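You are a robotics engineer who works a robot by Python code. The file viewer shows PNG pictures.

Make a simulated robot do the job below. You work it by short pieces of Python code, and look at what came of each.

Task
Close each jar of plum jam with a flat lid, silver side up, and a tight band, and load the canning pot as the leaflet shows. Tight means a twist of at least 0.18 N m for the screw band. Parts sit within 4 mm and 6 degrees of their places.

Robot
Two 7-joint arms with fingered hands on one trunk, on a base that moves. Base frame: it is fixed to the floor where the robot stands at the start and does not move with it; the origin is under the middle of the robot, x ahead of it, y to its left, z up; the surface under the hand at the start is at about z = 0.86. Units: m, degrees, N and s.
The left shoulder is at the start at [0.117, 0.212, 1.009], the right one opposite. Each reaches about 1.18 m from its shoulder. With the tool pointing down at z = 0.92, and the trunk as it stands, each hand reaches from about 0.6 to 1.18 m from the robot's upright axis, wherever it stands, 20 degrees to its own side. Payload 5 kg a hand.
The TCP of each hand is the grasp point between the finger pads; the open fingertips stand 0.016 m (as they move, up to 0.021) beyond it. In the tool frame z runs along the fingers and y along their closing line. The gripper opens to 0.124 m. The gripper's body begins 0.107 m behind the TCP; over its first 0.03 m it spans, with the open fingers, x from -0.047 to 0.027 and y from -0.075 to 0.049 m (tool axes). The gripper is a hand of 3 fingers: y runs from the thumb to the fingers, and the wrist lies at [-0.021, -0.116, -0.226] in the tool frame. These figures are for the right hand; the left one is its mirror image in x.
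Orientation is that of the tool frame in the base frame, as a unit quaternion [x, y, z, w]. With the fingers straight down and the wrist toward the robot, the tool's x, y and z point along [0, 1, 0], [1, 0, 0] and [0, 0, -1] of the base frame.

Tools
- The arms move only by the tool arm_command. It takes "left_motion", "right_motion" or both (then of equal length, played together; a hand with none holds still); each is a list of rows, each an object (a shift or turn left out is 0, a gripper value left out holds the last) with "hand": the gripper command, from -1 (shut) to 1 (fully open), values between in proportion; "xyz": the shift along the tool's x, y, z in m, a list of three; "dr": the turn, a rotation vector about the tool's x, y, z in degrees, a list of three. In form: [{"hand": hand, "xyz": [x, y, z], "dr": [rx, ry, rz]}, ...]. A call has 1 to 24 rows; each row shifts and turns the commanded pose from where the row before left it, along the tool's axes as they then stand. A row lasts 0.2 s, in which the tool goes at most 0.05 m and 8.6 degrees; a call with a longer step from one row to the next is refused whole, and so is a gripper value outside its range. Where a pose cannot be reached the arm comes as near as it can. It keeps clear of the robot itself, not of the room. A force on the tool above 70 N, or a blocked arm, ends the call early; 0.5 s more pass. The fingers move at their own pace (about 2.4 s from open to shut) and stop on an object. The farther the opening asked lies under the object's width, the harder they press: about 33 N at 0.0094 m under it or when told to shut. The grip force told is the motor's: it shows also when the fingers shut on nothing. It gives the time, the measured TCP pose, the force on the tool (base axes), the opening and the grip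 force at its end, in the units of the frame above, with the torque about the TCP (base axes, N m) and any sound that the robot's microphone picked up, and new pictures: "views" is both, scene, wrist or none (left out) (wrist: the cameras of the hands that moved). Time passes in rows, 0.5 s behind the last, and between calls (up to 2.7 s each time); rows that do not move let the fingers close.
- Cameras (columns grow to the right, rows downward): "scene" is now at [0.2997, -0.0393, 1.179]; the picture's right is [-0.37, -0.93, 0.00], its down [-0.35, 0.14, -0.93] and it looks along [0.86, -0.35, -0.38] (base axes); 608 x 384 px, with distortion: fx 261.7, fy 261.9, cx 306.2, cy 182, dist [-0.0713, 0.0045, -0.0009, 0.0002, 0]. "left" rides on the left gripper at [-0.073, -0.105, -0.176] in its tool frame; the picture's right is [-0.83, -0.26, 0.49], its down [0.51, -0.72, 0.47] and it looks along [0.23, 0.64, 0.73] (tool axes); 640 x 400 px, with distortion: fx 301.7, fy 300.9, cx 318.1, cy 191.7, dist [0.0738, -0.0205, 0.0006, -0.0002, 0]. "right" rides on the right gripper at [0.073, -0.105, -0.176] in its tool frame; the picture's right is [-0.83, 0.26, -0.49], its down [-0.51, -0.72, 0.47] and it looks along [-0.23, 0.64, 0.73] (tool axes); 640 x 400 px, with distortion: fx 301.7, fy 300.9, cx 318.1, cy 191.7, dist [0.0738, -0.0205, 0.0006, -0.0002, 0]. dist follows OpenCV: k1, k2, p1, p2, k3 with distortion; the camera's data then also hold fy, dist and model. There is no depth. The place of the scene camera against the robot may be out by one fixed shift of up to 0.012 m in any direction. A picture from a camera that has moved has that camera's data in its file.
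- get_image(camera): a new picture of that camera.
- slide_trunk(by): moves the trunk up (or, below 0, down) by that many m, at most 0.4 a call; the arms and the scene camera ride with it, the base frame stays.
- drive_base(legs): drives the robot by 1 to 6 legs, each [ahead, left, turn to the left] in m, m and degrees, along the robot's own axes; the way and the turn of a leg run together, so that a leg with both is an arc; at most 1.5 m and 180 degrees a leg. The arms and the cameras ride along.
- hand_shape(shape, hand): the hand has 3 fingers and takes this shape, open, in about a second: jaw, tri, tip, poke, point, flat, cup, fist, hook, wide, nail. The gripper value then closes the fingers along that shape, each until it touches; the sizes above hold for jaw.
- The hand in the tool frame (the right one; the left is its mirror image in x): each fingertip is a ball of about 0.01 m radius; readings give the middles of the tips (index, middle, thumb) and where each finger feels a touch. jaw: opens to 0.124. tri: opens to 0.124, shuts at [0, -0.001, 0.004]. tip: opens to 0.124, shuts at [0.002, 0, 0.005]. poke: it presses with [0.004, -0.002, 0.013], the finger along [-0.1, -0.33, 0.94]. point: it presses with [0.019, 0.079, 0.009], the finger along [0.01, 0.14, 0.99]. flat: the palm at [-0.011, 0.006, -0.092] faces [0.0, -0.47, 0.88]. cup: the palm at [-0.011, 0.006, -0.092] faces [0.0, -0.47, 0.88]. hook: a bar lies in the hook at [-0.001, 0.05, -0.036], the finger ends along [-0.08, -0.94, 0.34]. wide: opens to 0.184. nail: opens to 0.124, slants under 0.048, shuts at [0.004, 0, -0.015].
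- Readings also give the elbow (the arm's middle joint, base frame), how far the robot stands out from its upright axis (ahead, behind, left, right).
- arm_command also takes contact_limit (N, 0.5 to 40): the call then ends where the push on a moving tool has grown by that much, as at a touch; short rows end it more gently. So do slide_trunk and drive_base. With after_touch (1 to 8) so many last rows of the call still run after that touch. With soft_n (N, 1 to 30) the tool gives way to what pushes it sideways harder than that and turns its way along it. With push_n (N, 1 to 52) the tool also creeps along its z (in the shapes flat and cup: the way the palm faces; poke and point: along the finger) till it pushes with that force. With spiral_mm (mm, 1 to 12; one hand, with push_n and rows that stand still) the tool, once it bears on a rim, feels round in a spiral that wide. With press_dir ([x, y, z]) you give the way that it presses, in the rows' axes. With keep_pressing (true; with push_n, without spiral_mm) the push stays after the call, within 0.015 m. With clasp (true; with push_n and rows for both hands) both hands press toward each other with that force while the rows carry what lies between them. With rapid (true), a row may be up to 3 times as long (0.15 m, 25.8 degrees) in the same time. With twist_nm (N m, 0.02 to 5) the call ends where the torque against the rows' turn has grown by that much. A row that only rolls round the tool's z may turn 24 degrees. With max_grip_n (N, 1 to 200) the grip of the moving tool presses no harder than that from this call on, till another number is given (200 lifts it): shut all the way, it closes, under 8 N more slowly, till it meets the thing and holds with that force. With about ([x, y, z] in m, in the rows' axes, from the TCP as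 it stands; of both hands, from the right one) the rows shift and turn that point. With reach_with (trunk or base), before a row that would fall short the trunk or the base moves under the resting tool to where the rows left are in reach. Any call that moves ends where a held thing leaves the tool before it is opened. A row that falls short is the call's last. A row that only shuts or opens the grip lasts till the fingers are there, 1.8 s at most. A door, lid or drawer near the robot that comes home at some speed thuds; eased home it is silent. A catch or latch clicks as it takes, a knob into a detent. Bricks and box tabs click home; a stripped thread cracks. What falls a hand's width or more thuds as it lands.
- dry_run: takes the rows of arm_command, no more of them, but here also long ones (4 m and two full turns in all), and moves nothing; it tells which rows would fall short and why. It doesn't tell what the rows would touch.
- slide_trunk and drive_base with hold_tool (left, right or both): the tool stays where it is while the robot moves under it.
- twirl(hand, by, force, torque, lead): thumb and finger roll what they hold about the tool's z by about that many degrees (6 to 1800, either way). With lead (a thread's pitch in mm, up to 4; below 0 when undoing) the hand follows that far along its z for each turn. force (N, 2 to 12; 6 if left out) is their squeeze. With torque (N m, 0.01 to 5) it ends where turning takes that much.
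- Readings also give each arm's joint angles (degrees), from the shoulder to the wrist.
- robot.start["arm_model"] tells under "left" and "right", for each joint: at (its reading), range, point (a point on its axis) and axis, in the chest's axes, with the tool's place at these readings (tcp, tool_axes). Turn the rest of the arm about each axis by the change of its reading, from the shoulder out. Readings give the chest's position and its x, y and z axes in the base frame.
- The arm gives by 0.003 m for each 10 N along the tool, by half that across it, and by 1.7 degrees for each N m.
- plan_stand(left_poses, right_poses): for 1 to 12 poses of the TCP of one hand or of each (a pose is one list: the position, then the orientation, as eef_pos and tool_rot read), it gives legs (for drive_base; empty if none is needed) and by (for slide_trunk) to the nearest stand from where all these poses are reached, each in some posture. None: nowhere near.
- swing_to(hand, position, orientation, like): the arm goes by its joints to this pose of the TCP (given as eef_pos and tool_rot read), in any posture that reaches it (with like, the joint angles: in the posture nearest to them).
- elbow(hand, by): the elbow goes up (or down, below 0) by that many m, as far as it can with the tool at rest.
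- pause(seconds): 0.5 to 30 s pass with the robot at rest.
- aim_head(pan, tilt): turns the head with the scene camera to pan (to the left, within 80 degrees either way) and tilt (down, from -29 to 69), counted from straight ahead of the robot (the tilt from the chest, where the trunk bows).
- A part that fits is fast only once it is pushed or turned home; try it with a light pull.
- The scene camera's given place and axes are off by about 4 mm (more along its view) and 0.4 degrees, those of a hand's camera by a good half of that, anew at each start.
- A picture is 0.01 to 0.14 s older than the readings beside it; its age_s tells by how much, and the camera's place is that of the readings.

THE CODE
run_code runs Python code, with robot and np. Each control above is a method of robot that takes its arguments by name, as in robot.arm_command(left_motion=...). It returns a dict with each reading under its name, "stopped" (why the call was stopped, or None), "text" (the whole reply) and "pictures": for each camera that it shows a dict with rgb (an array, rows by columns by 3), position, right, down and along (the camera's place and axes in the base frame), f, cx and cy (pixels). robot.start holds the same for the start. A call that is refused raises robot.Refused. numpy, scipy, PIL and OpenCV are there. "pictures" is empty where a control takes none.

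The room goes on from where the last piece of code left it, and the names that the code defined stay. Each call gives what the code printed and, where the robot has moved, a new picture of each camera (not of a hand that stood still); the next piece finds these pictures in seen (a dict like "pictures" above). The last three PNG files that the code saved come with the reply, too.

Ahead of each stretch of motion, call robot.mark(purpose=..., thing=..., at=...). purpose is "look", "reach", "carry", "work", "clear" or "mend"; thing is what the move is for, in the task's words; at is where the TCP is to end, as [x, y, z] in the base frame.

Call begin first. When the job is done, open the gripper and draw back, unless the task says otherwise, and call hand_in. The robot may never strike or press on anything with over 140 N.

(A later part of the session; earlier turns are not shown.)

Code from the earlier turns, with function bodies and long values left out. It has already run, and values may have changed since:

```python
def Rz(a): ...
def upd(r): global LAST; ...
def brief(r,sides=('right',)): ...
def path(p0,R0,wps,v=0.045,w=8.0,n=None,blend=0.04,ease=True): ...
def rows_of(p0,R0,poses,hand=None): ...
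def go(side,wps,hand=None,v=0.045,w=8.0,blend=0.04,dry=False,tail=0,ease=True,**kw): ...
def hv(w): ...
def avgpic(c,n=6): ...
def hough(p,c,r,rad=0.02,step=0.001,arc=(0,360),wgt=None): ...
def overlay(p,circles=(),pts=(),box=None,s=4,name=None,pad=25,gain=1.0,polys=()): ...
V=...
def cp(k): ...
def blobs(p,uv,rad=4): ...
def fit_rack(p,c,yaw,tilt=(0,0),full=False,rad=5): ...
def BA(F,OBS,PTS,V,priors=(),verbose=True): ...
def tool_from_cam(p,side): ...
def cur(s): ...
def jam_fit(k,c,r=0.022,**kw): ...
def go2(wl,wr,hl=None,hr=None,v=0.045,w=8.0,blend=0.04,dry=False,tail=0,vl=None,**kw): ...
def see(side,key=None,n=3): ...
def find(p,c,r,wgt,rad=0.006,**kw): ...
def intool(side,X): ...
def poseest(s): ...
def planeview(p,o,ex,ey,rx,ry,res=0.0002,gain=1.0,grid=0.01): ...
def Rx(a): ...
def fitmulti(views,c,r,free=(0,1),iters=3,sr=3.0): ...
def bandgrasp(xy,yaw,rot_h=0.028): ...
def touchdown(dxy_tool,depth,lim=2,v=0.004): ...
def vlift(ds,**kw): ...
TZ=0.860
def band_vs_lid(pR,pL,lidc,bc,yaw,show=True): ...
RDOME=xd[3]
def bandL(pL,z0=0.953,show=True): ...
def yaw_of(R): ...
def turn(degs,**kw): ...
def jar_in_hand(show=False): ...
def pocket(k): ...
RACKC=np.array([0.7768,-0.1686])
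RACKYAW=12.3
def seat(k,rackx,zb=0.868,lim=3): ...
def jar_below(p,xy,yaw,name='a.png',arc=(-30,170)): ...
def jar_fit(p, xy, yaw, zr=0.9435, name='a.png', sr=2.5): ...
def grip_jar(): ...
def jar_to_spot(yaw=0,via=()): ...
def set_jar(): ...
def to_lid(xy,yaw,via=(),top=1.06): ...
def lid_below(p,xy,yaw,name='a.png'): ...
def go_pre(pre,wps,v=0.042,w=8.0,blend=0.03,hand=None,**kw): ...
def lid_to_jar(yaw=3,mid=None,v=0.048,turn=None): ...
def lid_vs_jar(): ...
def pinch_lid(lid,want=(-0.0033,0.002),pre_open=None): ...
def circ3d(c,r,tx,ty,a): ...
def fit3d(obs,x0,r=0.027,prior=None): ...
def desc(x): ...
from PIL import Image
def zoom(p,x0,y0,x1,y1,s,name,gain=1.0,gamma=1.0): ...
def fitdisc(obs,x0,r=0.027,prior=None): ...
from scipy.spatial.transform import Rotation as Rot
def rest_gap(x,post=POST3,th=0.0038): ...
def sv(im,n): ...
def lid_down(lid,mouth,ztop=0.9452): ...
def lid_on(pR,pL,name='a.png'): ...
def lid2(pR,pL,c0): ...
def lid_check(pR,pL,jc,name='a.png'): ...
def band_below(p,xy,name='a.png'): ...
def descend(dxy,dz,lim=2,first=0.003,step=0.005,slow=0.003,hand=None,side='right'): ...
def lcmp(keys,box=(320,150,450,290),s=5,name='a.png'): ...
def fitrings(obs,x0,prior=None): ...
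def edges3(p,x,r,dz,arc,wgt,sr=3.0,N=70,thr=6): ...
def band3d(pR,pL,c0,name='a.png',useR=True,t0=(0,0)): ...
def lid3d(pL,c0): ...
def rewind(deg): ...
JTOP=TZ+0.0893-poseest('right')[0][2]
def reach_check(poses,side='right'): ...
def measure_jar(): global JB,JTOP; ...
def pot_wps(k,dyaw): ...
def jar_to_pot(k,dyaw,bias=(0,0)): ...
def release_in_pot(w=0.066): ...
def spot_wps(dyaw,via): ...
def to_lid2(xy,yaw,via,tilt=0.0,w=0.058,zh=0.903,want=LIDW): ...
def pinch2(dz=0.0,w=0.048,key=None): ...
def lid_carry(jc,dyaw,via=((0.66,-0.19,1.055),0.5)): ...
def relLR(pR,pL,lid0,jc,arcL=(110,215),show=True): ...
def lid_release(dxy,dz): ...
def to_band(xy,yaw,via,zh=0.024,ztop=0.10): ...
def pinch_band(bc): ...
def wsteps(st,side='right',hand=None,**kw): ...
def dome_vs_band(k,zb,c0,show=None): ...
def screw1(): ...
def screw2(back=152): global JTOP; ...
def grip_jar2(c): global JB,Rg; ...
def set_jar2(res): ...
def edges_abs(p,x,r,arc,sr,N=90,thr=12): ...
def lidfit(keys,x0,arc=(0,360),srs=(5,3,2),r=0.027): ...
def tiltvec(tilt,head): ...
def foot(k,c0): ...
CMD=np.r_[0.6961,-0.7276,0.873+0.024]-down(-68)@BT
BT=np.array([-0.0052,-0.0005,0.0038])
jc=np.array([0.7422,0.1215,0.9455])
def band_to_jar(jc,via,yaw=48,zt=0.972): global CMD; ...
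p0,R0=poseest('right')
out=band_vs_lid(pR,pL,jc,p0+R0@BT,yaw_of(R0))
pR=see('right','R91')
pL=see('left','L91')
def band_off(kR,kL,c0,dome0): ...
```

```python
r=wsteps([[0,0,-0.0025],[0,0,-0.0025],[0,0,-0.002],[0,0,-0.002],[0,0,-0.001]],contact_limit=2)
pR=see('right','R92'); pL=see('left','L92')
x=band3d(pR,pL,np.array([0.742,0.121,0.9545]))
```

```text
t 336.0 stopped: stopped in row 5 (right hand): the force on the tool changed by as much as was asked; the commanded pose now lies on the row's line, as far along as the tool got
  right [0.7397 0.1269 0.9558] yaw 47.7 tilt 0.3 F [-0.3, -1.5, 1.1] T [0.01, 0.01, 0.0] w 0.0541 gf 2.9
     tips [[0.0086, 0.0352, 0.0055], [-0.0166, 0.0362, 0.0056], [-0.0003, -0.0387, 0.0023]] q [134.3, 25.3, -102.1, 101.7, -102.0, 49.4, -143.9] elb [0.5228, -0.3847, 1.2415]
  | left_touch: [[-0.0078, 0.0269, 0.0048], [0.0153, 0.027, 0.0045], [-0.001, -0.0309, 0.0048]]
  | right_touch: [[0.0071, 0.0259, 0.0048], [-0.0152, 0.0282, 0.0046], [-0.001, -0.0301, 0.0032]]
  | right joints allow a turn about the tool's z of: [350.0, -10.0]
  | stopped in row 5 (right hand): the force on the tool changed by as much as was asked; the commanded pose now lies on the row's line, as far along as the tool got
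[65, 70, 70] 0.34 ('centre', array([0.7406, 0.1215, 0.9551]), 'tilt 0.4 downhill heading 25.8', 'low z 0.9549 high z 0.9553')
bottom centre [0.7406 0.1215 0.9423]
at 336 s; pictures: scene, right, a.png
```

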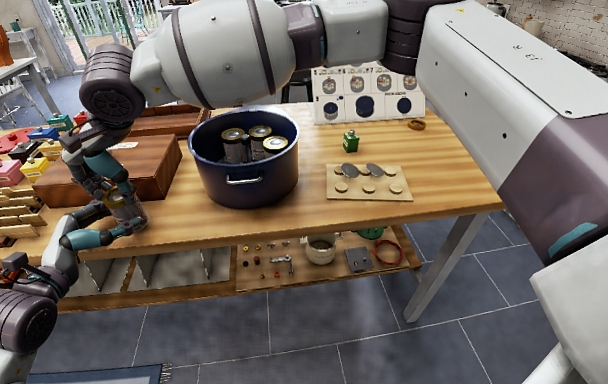

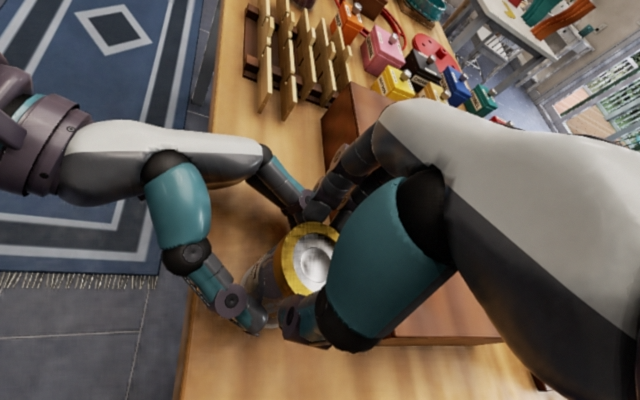

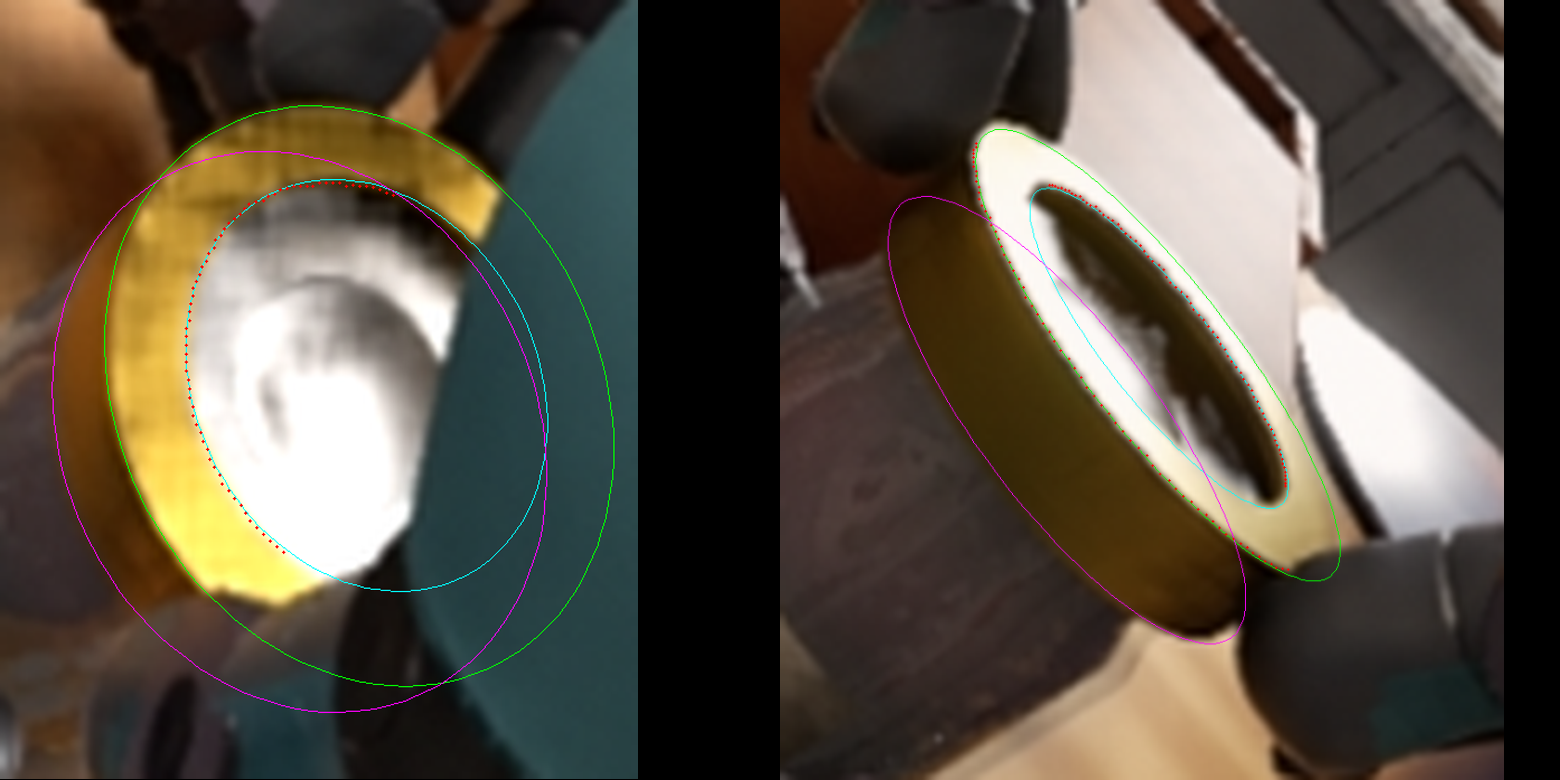

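```python
AB=[-0.0055,-0.0012,0.005]
r=screw1()
pR=see('right','R93'); pL=see('left','L93')
x=band3d(pR,pL,np.array([0.741,0.1215,0.9505]),useR=False)
```

```text
t 337.2 stopped: None
  right [0.7389 0.1275 0.9501] yaw 47.7 tilt 0.3 F [-2.4, -1.0, 2.7] T [-0.03, 0.04, -0.03] w 0.0544 gf 2.5
     tips [[0.0086, 0.0352, 0.0055], [-0.0166, 0.0362, 0.0056], [0.0, -0.0394, 0.0028]] q [133.9, 25.2, -102.2, 101.5, -102.5, 49.2, -143.8] elb [0.5291, -0.3811, 1.2408]
  | left_touch: [[-0.0077, 0.0258, 0.005], [0.0148, 0.0269, 0.0049], [0.0011, -0.0312, 0.0033]]
  | right_touch: [-, [-0.0153, 0.0275, 0.0044], [-0.0005, -0.0315, 0.0027]]
  | right joints allow a turn about the tool's z of: [350.0, -10.0]
t 337.9 stopped: None
  right [0.7386 0.1271 0.9501] yaw 47.5 tilt 0.2 F [-2.4, -1.1, 3.1] T [-0.05, 0.03, -0.02] w 0.0508 gf 14.0
     tips [[0.0096, 0.0333, 0.0051], [-0.0159, 0.0348, 0.0046], [0.0008, -0.0378, 0.0044]] q [133.9, 25.2, -102.2, 101.5, -102.4, 49.2, -143.8] elb [0.5261, -0.3831, 1.2399]
  left [0.7439 0.1254 0.8948] yaw 24.4 tilt 77.0 F [2.1, 0.4, 1.6] T [0.01, -0.02, -0.03] w 0.0513 gf 13.9
     tips [[-0.0079, 0.0341, 0.0052], [0.0158, 0.0345, 0.004], [0.0019, -0.0389, 0.0046]] q [42.2, 38.2, -18.1, 120.5, -148.9, 32.8, -86.7] elb [0.1842, 0.4979, 0.7882]
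  | left_mean force: [1.49, 0.32, 0.13]
  | left_touch: [[-0.008, 0.027, 0.0047], [0.0145, 0.027, 0.0048], [0.0013, -0.0312, 0.0035]]
  | right_mean force: [-2.38, -0.91, 2.66]
  | right_touch: [[0.0069, 0.0259, 0.0052], [-0.0158, 0.0283, 0.005], [-0.0008, -0.0305, 0.0045]]
  | left joints allow a turn about the tool's z of: [140.0, -330.0]
  | right joints allow a turn about the tool's z of: [350.0, -10.0]
t 343.0 stopped: None
  right [0.7369 0.1255 0.9468] yaw 70.0 tilt 0.4 F [-2.5, -1.8, 1.3] T [-0.01, 0.01, 0.02] w 0.05 gf 14.4
     tips [[0.0096, 0.0333, 0.0051], [-0.0159, 0.0348, 0.0046], [0.0008, -0.0379, 0.0033]] q [151.5, 17.2, -128.1, 95.9, -50.7, 25.7, 163.6] elb [0.5062, -0.3267, 1.3682]
  left [0.7438 0.126  0.8948] yaw 24.3 tilt 77.0 F [2.8, 1.8, 1.1] T [0.03, 0.01, -0.04] w 0.0514 gf 13.6
     tips [[-0.007, 0.0339, 0.0048], [0.0147, 0.0347, 0.0043], [0.0019, -0.0389, 0.0046]] q [42.2, 38.3, -18.0, 120.5, -148.8, 32.7, -86.7] elb [0.1829, 0.498, 0.7881]
  | left_touch: [[-0.0077, 0.0261, 0.0047], [0.0146, 0.0275, 0.0045], [0.0008, -0.0314, 0.0044]]
  | right_touch: [[0.0069, 0.0269, 0.0051], [-0.0148, 0.0282, 0.0052], [-0.0002, -0.0296, 0.0037]]
  | right joints allow a turn about the tool's z of: [10.0, -350.0]
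axis [0.7425 0.1225 0.9421]
[70, 70] 0.25 ('centre', array([0.7425, 0.1228, 0.9515]), 'tilt 0.5 downhill heading 53.2', 'low z 0.9513 high z 0.9517')
bottom centre [0.7425 0.1227 0.9387]
at 343 s; pictures: scene, right, a.png
```

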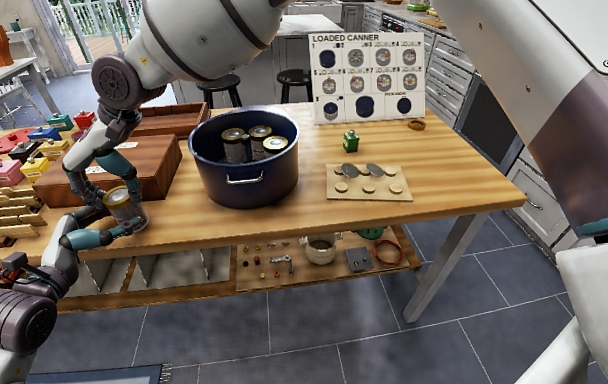

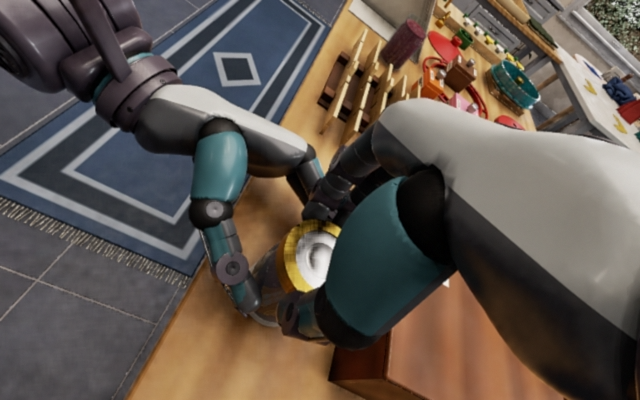

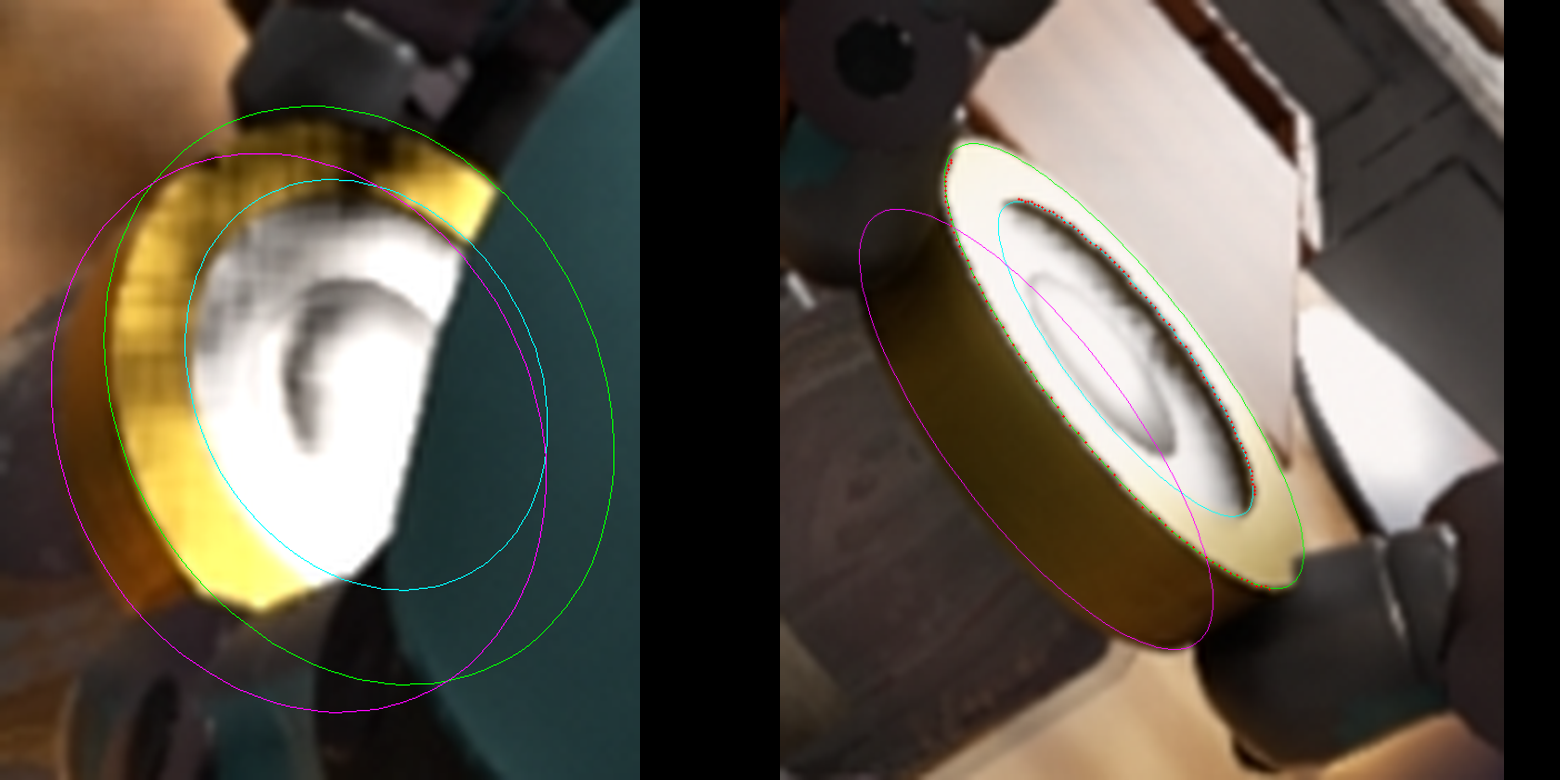

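```python
def screw2(back=152,tw=0.38):
    global JTOP,AB
    r=rewind(back)
    JTOP=TZ+0.0893-poseest('right')[0][2]
    top,m=jar_in_hand(True); tt=intool('right',top); print('in tool',np.round(tt,4),round(m,2))
    sh=np.clip((tt[:2]-np.array([-0.0042,-0.0008]))*0.8,-0.004,0.004) if m<0.4 else np.zeros(2)
    dz=float(np.clip(poseest('right')[0][2]-0.9455,-0.002,0.002))
    AB=[float(tt[0]-sh[0]),float(tt[1]-sh[1]),0.005] if m<0.4 else AB
    r=upd(robot.arm_command(right_motion=[{'xyz':[float(sh[0]),float(sh[1]),dz]},{'hand':-1}],max_grip_n=14)); brief(r)
    r=turn([6,12,16,16,16,14,12,10,8,7,6,5,4,4,4,4,4,4,3,3],push_n=3,twist_nm=tw)
    return r
r=screw2(190)
```

```text
t 347.2 stopped: None
  right [0.7478 0.1209 0.946 ] yaw -100.3 tilt 0.2 F [0.0, -0.8, 0.3] T [-0.04, 0.01, 0.01] w 0.0749 gf 0.1
     tips [[0.0091, 0.0464, 0.0048], [-0.0159, 0.0476, 0.0045], [-0.0005, -0.0474, 0.004]] q [135.2, -3.2, -107.7, 68.6, -78.9, 114.5, -12.8] elb [0.5531, -0.1539, 1.2516]
  | left_touch: [[-0.0094, 0.0269, 0.005], [0.0151, 0.0268, 0.0037], [0.0004, -0.0319, 0.003]]
  | right joints allow a turn about the tool's z of: [200.0, -160.0]
axis [0.7432 0.1225 0.9412]
in tool [-0.0054 -0.0017 -0.0031] 0.13
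t 349.0 stopped: None
  right [0.7477 0.1218 0.9453] yaw -100.4 tilt 0.2 F [1.1, -2.2, -0.4] T [-0.07, -0.02, 0.03] w 0.0517 gf 13.6
     tips [[0.0093, 0.0344, 0.0047], [-0.0166, 0.0353, 0.0049], [0.0013, -0.0381, 0.0027]] q [135.2, -3.3, -107.7, 68.6, -78.9, 114.5, -12.6] elb [0.5527, -0.1528, 1.2515]
  | left_touch: [[-0.0088, 0.0268, 0.0057], [0.0153, 0.0266, 0.0045], [-0.0004, -0.0316, 0.0044]]
  | right_touch: [[0.0059, 0.028, 0.0049], [-0.0125, 0.027, 0.0051], [-0.0012, -0.0297, 0.0025]]
  | right joints allow a turn about the tool's z of: [200.0, -160.0]
t 352.9 stopped: stopped in row 16 (right hand): the torque grew by the amount asked; the commanded pose is now the measured one
  right [0.7374 0.1217 0.946 ] yaw 122.3 tilt 0.3 F [-1.9, -2.3, 1.5] T [-0.03, 0.0, 0.32] w 0.0506 gf 14.1
     tips [[0.0093, 0.0321, 0.0045], [-0.0151, 0.035, 0.0045], [-0.0001, -0.0389, 0.0025]] q [133.3, 16.1, -105.9, 75.4, -40.3, 67.8, 104.3] elb [0.5477, -0.3116, 1.2341]
  left [0.7423 0.1262 0.8967] yaw 23.3 tilt 77.0 F [1.0, 2.0, -0.2] T [-0.05, 0.03, -0.36] w 0.051 gf 14.2
     tips [[-0.0089, 0.0348, 0.0043], [0.0145, 0.0358, 0.0049], [0.0, -0.0379, 0.0037]] q [42.8, 39.6, -18.6, 120.3, -146.7, 32.0, -87.2] elb [0.185, 0.5092, 0.7938]
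  | left_touch: [[-0.0087, 0.028, 0.0053], [0.0146, 0.0288, 0.0038], [0.0008, -0.0294, 0.0029]]
  | right_touch: [[0.0042, 0.0259, 0.0043], [-0.0132, 0.0262, 0.0055], [-0.0023, -0.0306, 0.0023]]
  | right joints allow a turn about the tool's z of: [70.0, -300.0]
  | stopped in row 16 (right hand): the torque grew by the amount asked; the commanded pose is now the measured one
axis [0.7422 0.1233 0.9401]
at 353 s; pictures: scene, right, b.png
```

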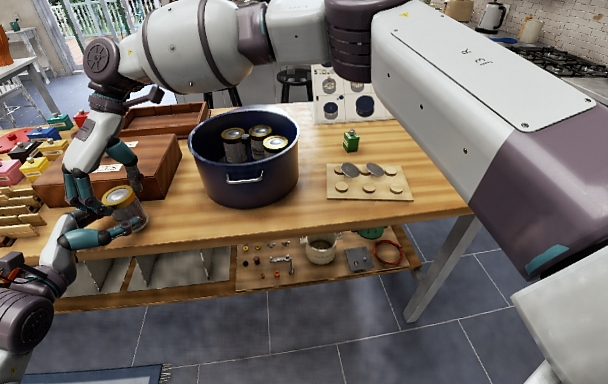

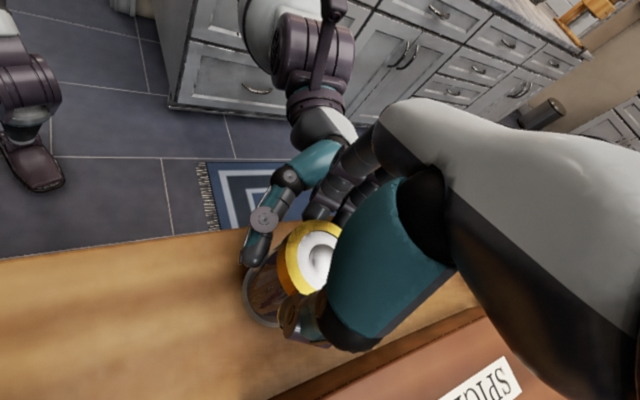

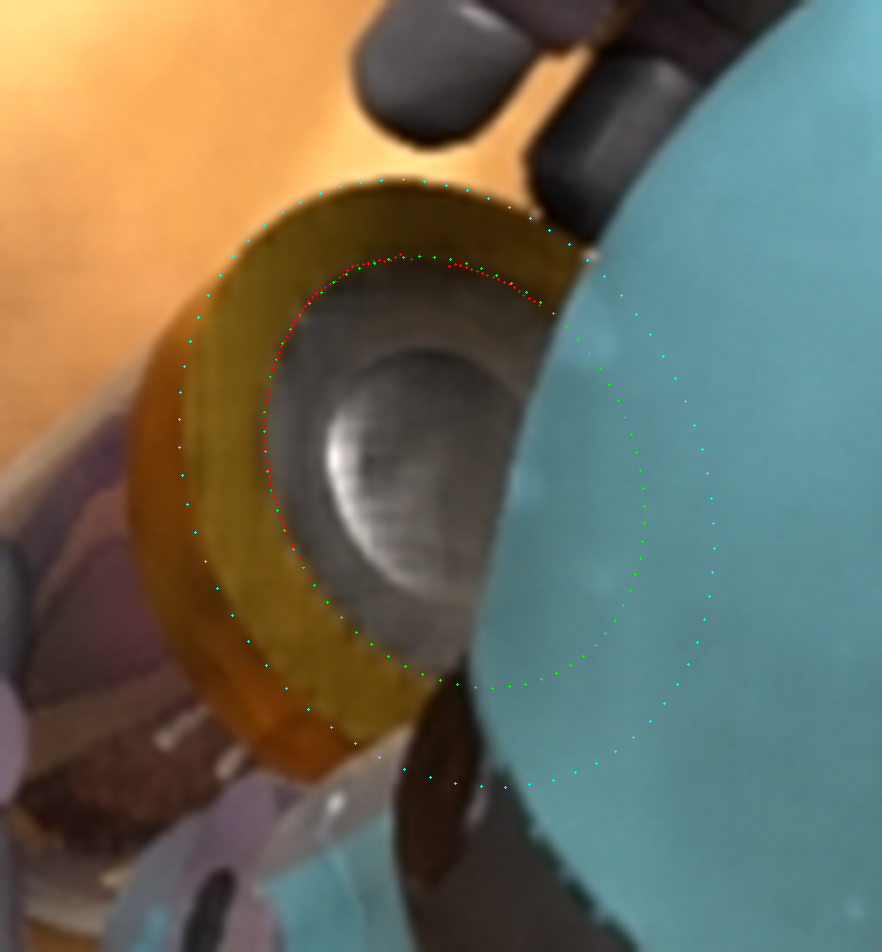

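```python
robot.mark(purpose='clear',thing='jar of plum jam',at=list(map(float,cur('left')[0])))
r=upd(robot.arm_command(left_motion=[{'hand':hv(0.085)}])); brief(r,('right','left'))
measure_jar()
wps,t=pot_wps(3,55)
d=go('right',wps+[(t-[0,0,0.03],wps[-1][1])],v=0.04,blend=0.03,dry=True)
if 'every row is in reach' in d['text']:
    r=jar_to_pot(3,55,bias=(-0.0015,0.0015))
    pR=see('right','R94')
    out=fit_rack(pR,(*RACKC,0.874),RACKYAW,rad=5); print([np.round(o,4) if np.size(o)<10 else np.shape(o) for o in out])
```

```text
t 354.5 stopped: None
  right [0.7385 0.1219 0.9451] yaw 121.8 tilt 0.1 F [-0.7, 1.3, -0.5] T [0.04, 0.02, 0.01] w 0.0497 gf 14.0
     tips [[0.0083, 0.0329, 0.0048], [-0.0163, 0.0359, 0.0057], [0.0025, -0.0379, 0.0045]] q [133.4, 16.1, -106.0, 75.5, -40.3, 67.5, 104.6] elb [0.5477, -0.3116, 1.2341]
  left [0.7423 0.1261 0.8968] yaw 23.9 tilt 77.1 F [-0.2, -0.1, -0.7] T [0.0, 0.0, 0.01] w 0.0854 gf 0.0
     tips [[-0.0077, 0.0511, 0.006], [0.0149, 0.0516, 0.0053], [0.0, -0.0536, 0.0039]] q [42.5, 38.9, -18.2, 120.5, -147.7, 32.5, -87.0] elb [0.1858, 0.5058, 0.7913]
  | left_mean force: [0.22, 0.47, -0.31]
  | right_mean force: [-0.8, 0.33, 0.19]
  | right_touch: [[0.0053, 0.0275, 0.0048], [-0.0132, 0.0281, 0.005], [0.0, -0.0303, 0.0038]]
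  | left joints allow a turn about the tool's z of: [140.0, -320.0]
top [0.7432 0.1238 0.9474] 0.12 JB [-0.0055 -0.0017  0.0846]
15 rows
every row is in reach
right fingertips at the last pose, as now bent (base frame): [[0.762, -0.114, 0.954], [0.762, -0.089, 0.954], [0.834, -0.112, 0.956]]
17 rows
t 358.4 stopped: None
  right [ 0.7954 -0.106   0.9902] yaw 176.7 tilt 0.3 F [-0.6, 0.1, -3.1] T [-0.04, 0.0, 0.0] w 0.0498 gf 14.0
     tips [[0.0083, 0.0321, 0.0047], [-0.0163, 0.0359, 0.0057], [0.0003, -0.0382, 0.0039]] q [141.0, 15.9, -121.7, 58.9, -37.8, 107.6, 39.4] elb [0.536, -0.3121, 1.2881]
  | right_touch: [[0.0063, 0.0249, 0.0053], [-0.0139, 0.0285, 0.005], [-0.0017, -0.03, 0.0034]]
  | right joints allow a turn about the tool's z of: [120.0, -230.0]
bottom [ 0.7973 -0.1008  0.9047] pocket [ 0.7983 -0.1012]
[array([ 0.7792, -0.1684,  0.874 ,  0.    ,  0.    ,  0.2145,  0.0167]), (42, 2), np.int64(8), np.float64(0.1147)]
at 359 s; pictures: scene, right, left, b.png
```

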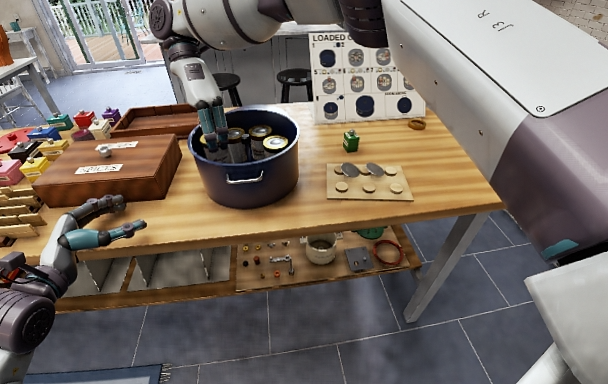

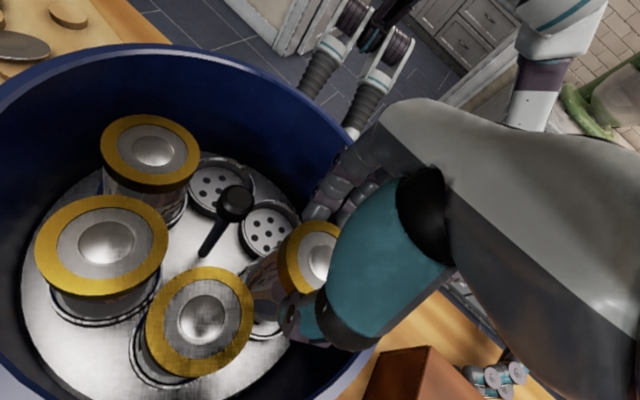

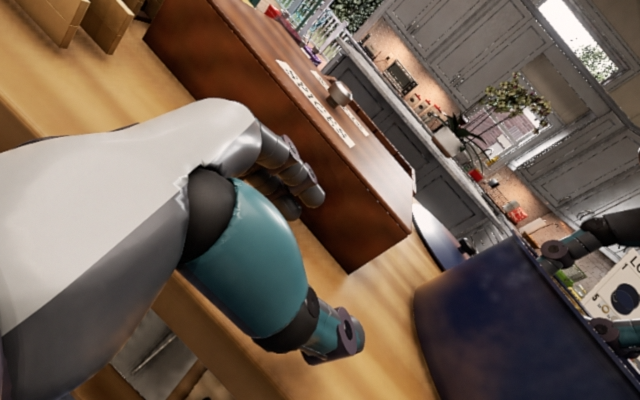

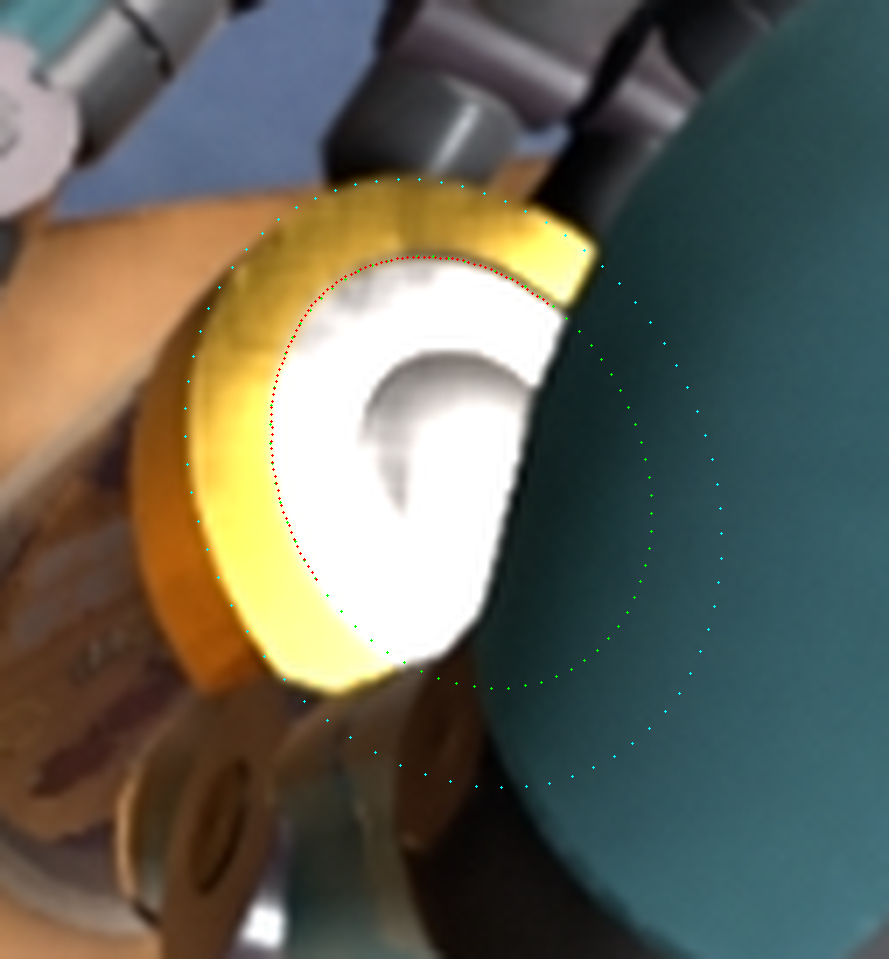

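```python
r=seat(3,out[0])
```

```text
shift [ 0.0038 -0.0005  0.    ]
STOPPED stopped in row 8 (right hand): the force on the tool changed by as much as was asked; the commanded pose now lies on the row's line, as far along as the tool got
t 360.8 stopped: stopped in row 8 (right hand): the force on the tool changed by as much as was asked; the commanded pose now lies on the row's line, as far along as the tool got
  right [ 0.7986 -0.1069  0.9583] yaw 176.7 tilt 0.2 F [-0.8, 0.4, -1.5] T [-0.01, 0.06, 0.01] w 0.0498 gf 14.3
     tips [[0.0083, 0.0321, 0.0047], [-0.0163, 0.0359, 0.0057], [0.0, -0.0389, 0.0047]] q [139.2, 15.4, -122.7, 58.1, -38.3, 106.0, 38.2] elb [0.5425, -0.3115, 1.2707]
  | right_touch: [[0.0047, 0.0259, 0.005], [-0.0145, 0.0282, 0.0052], [-0.0019, -0.0307, 0.003]]
  | right joints allow a turn about the tool's z of: [120.0, -230.0]
  | stopped in row 8 (right hand): the force on the tool changed by as much as was asked; the commanded pose now lies on the row's line, as far along as the tool got
bottom [ 0.8013 -0.1005  0.8735] [ 0.8008 -0.1011  0.8736] [ 0.8007 -0.101 ]
at 361 s; pictures: scene, right
```

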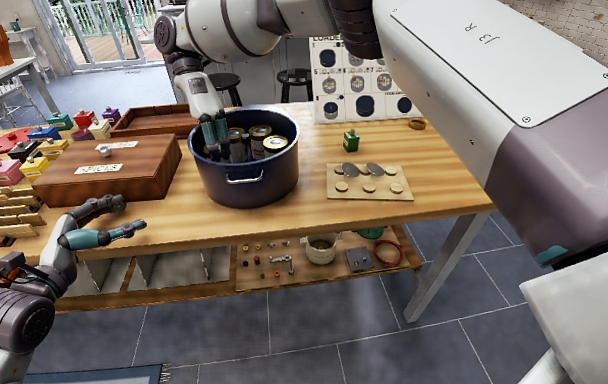

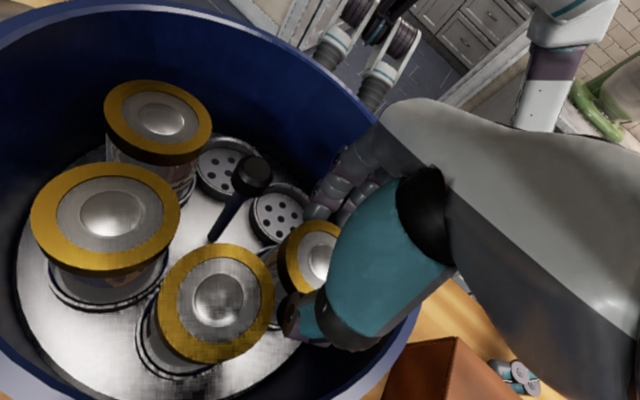

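```python
r=release_in_pot()
robot.mark(purpose='look',thing='jars of plum jam on the left',at=list(map(float,cur('right')[0])))
r=upd(robot.aim_head(pan=18,tilt=30)); print(r['stopped'])
c=avgpic('scene'); V['C95']=c
zoom(c,0,0,608,384,3,'a.png')
```

```text
t 362.0 stopped: None
  right [ 0.7987 -0.107   0.9584] yaw 176.7 tilt 0.3 F [0.2, -0.6, 0.6] T [-0.03, 0.01, 0.01] w 0.0655 gf 0.1
     tips [[0.009, 0.043, 0.0049], [-0.0159, 0.0425, 0.0046], [-0.0002, -0.045, 0.004]] q [139.3, 15.4, -122.7, 58.2, -38.3, 105.8, 38.2] elb [0.5422, -0.3131, 1.2744]
  | left_mean force: [0.09, -0.01, 0.08]
  | right_mean force: [-0.51, -0.09, -0.92]
  | right joints allow a turn about the tool's z of: [120.0, -230.0]
None
at 364 s; pictures: scene, right, a.png
```

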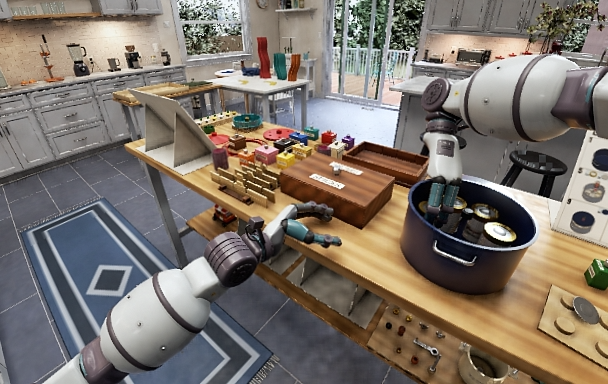

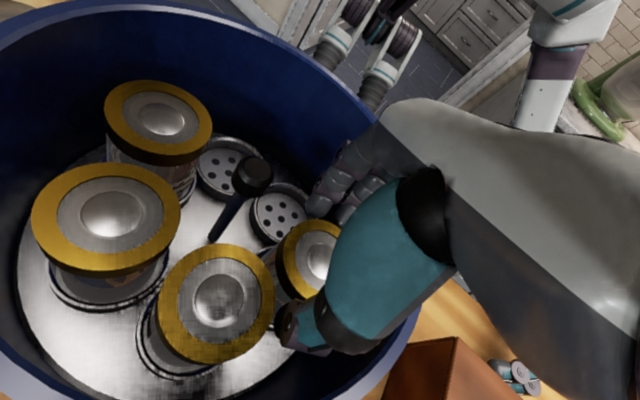

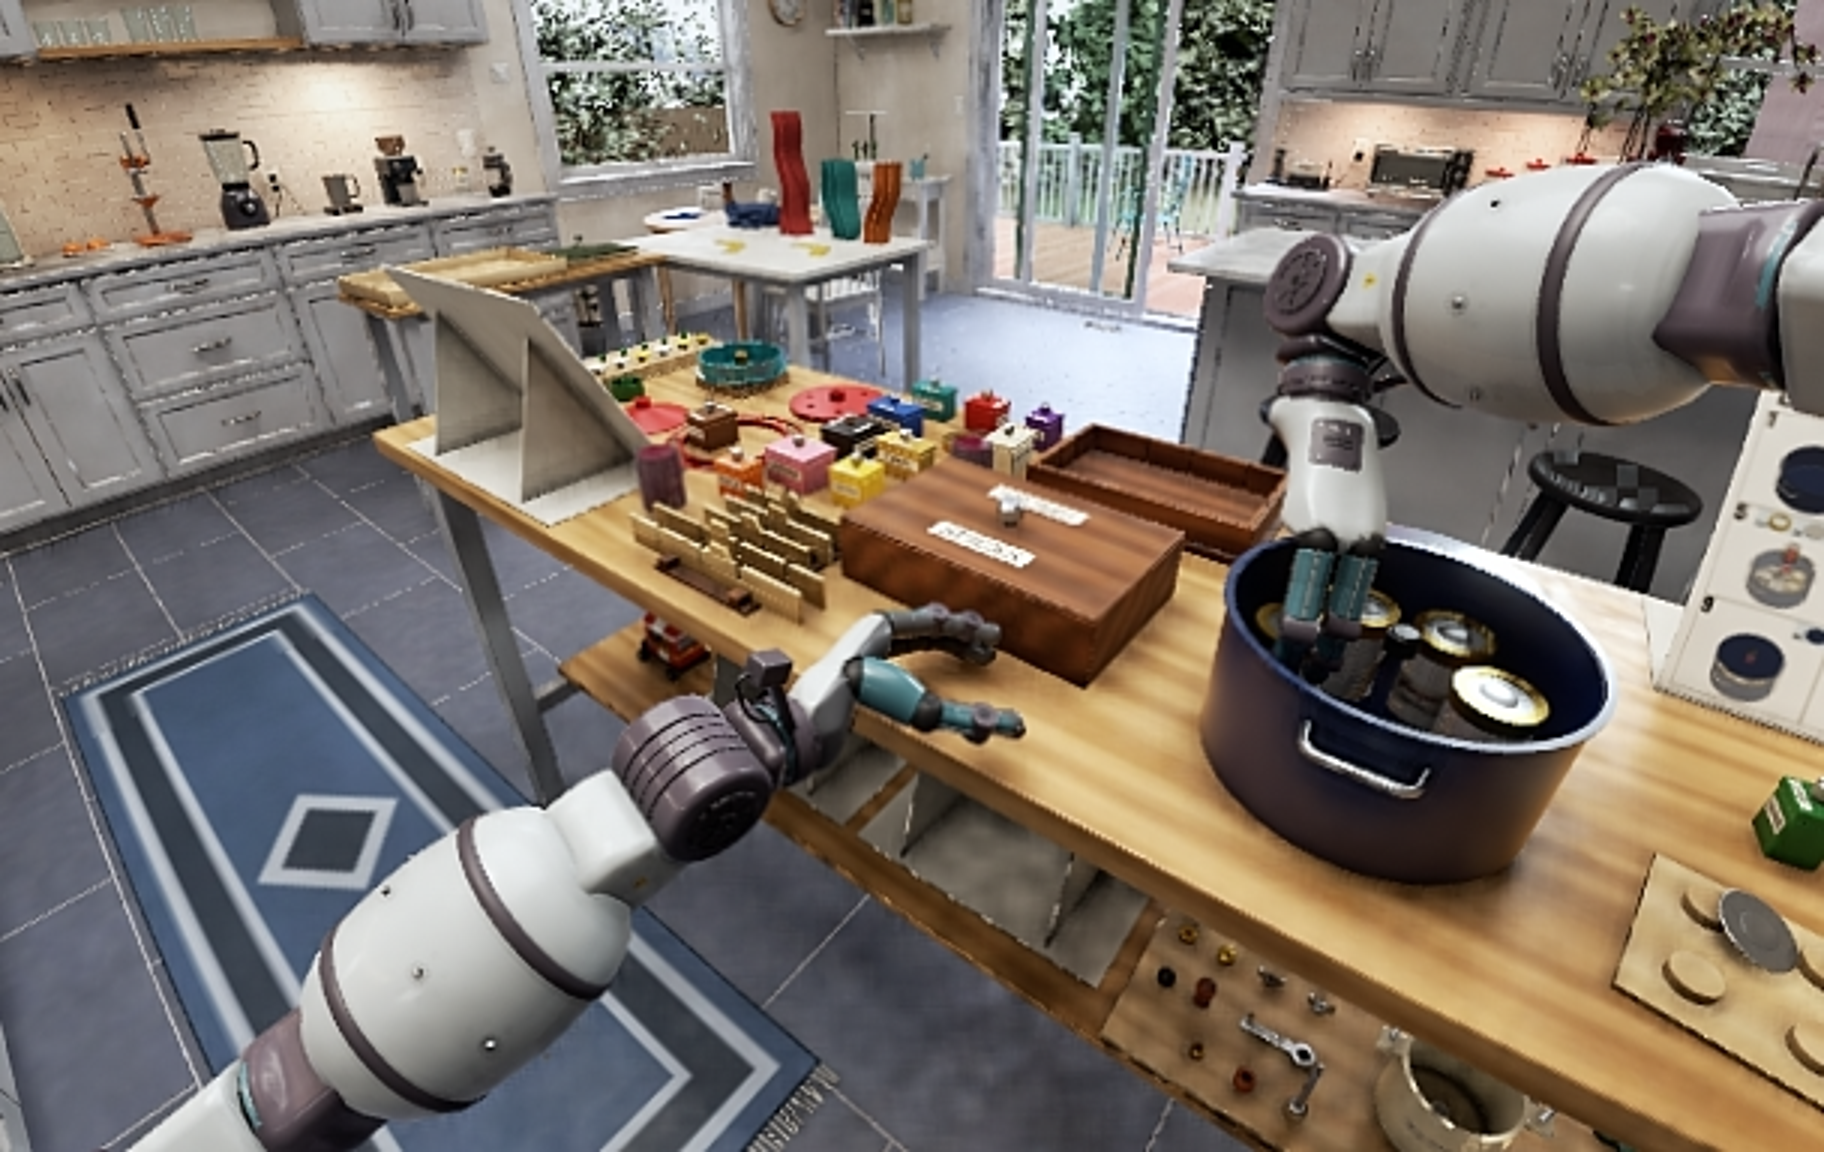

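```python
def sheet(keys,name,cols=2,s=1.5):
    W=Image.new('RGB',(int(640*s)*cols,int(400*s)*((len(keys)+cols-1)//cols)))
    for i,k in enumerate(keys):
        im=Image.fromarray(np.clip(V[k]['rgb'],0,255).astype(np.uint8)); im=im.resize((int(im.width*s),int(im.height*s)),Image.LANCZOS)
        W.paste(im,((i%cols)*int(640*s),(i//cols)*int(400*s)))
    W.save(name)
sheet(['L0','L2','L3','R2'],'a.png')
zoom(V['C95'],180,100,380,220,9,'b.png')
for k in ['L0','L2','L3','R2']: print(k,np.round(cp(k)['position'],3),np.round(cp(k)['along'],2))
```

```text
L0 [0.672 0.084 1.333] [ 0.64  0.24 -0.73]
L2 [0.674 0.083 1.629] [ 0.64  0.24 -0.73]
L3 [0.669 0.084 1.483] [ 0.64  0.24 -0.73]
R2 [ 0.502 -0.275  1.667] [ 0.64 -0.23 -0.73]
at 364 s; pictures: a.png, b.png
```

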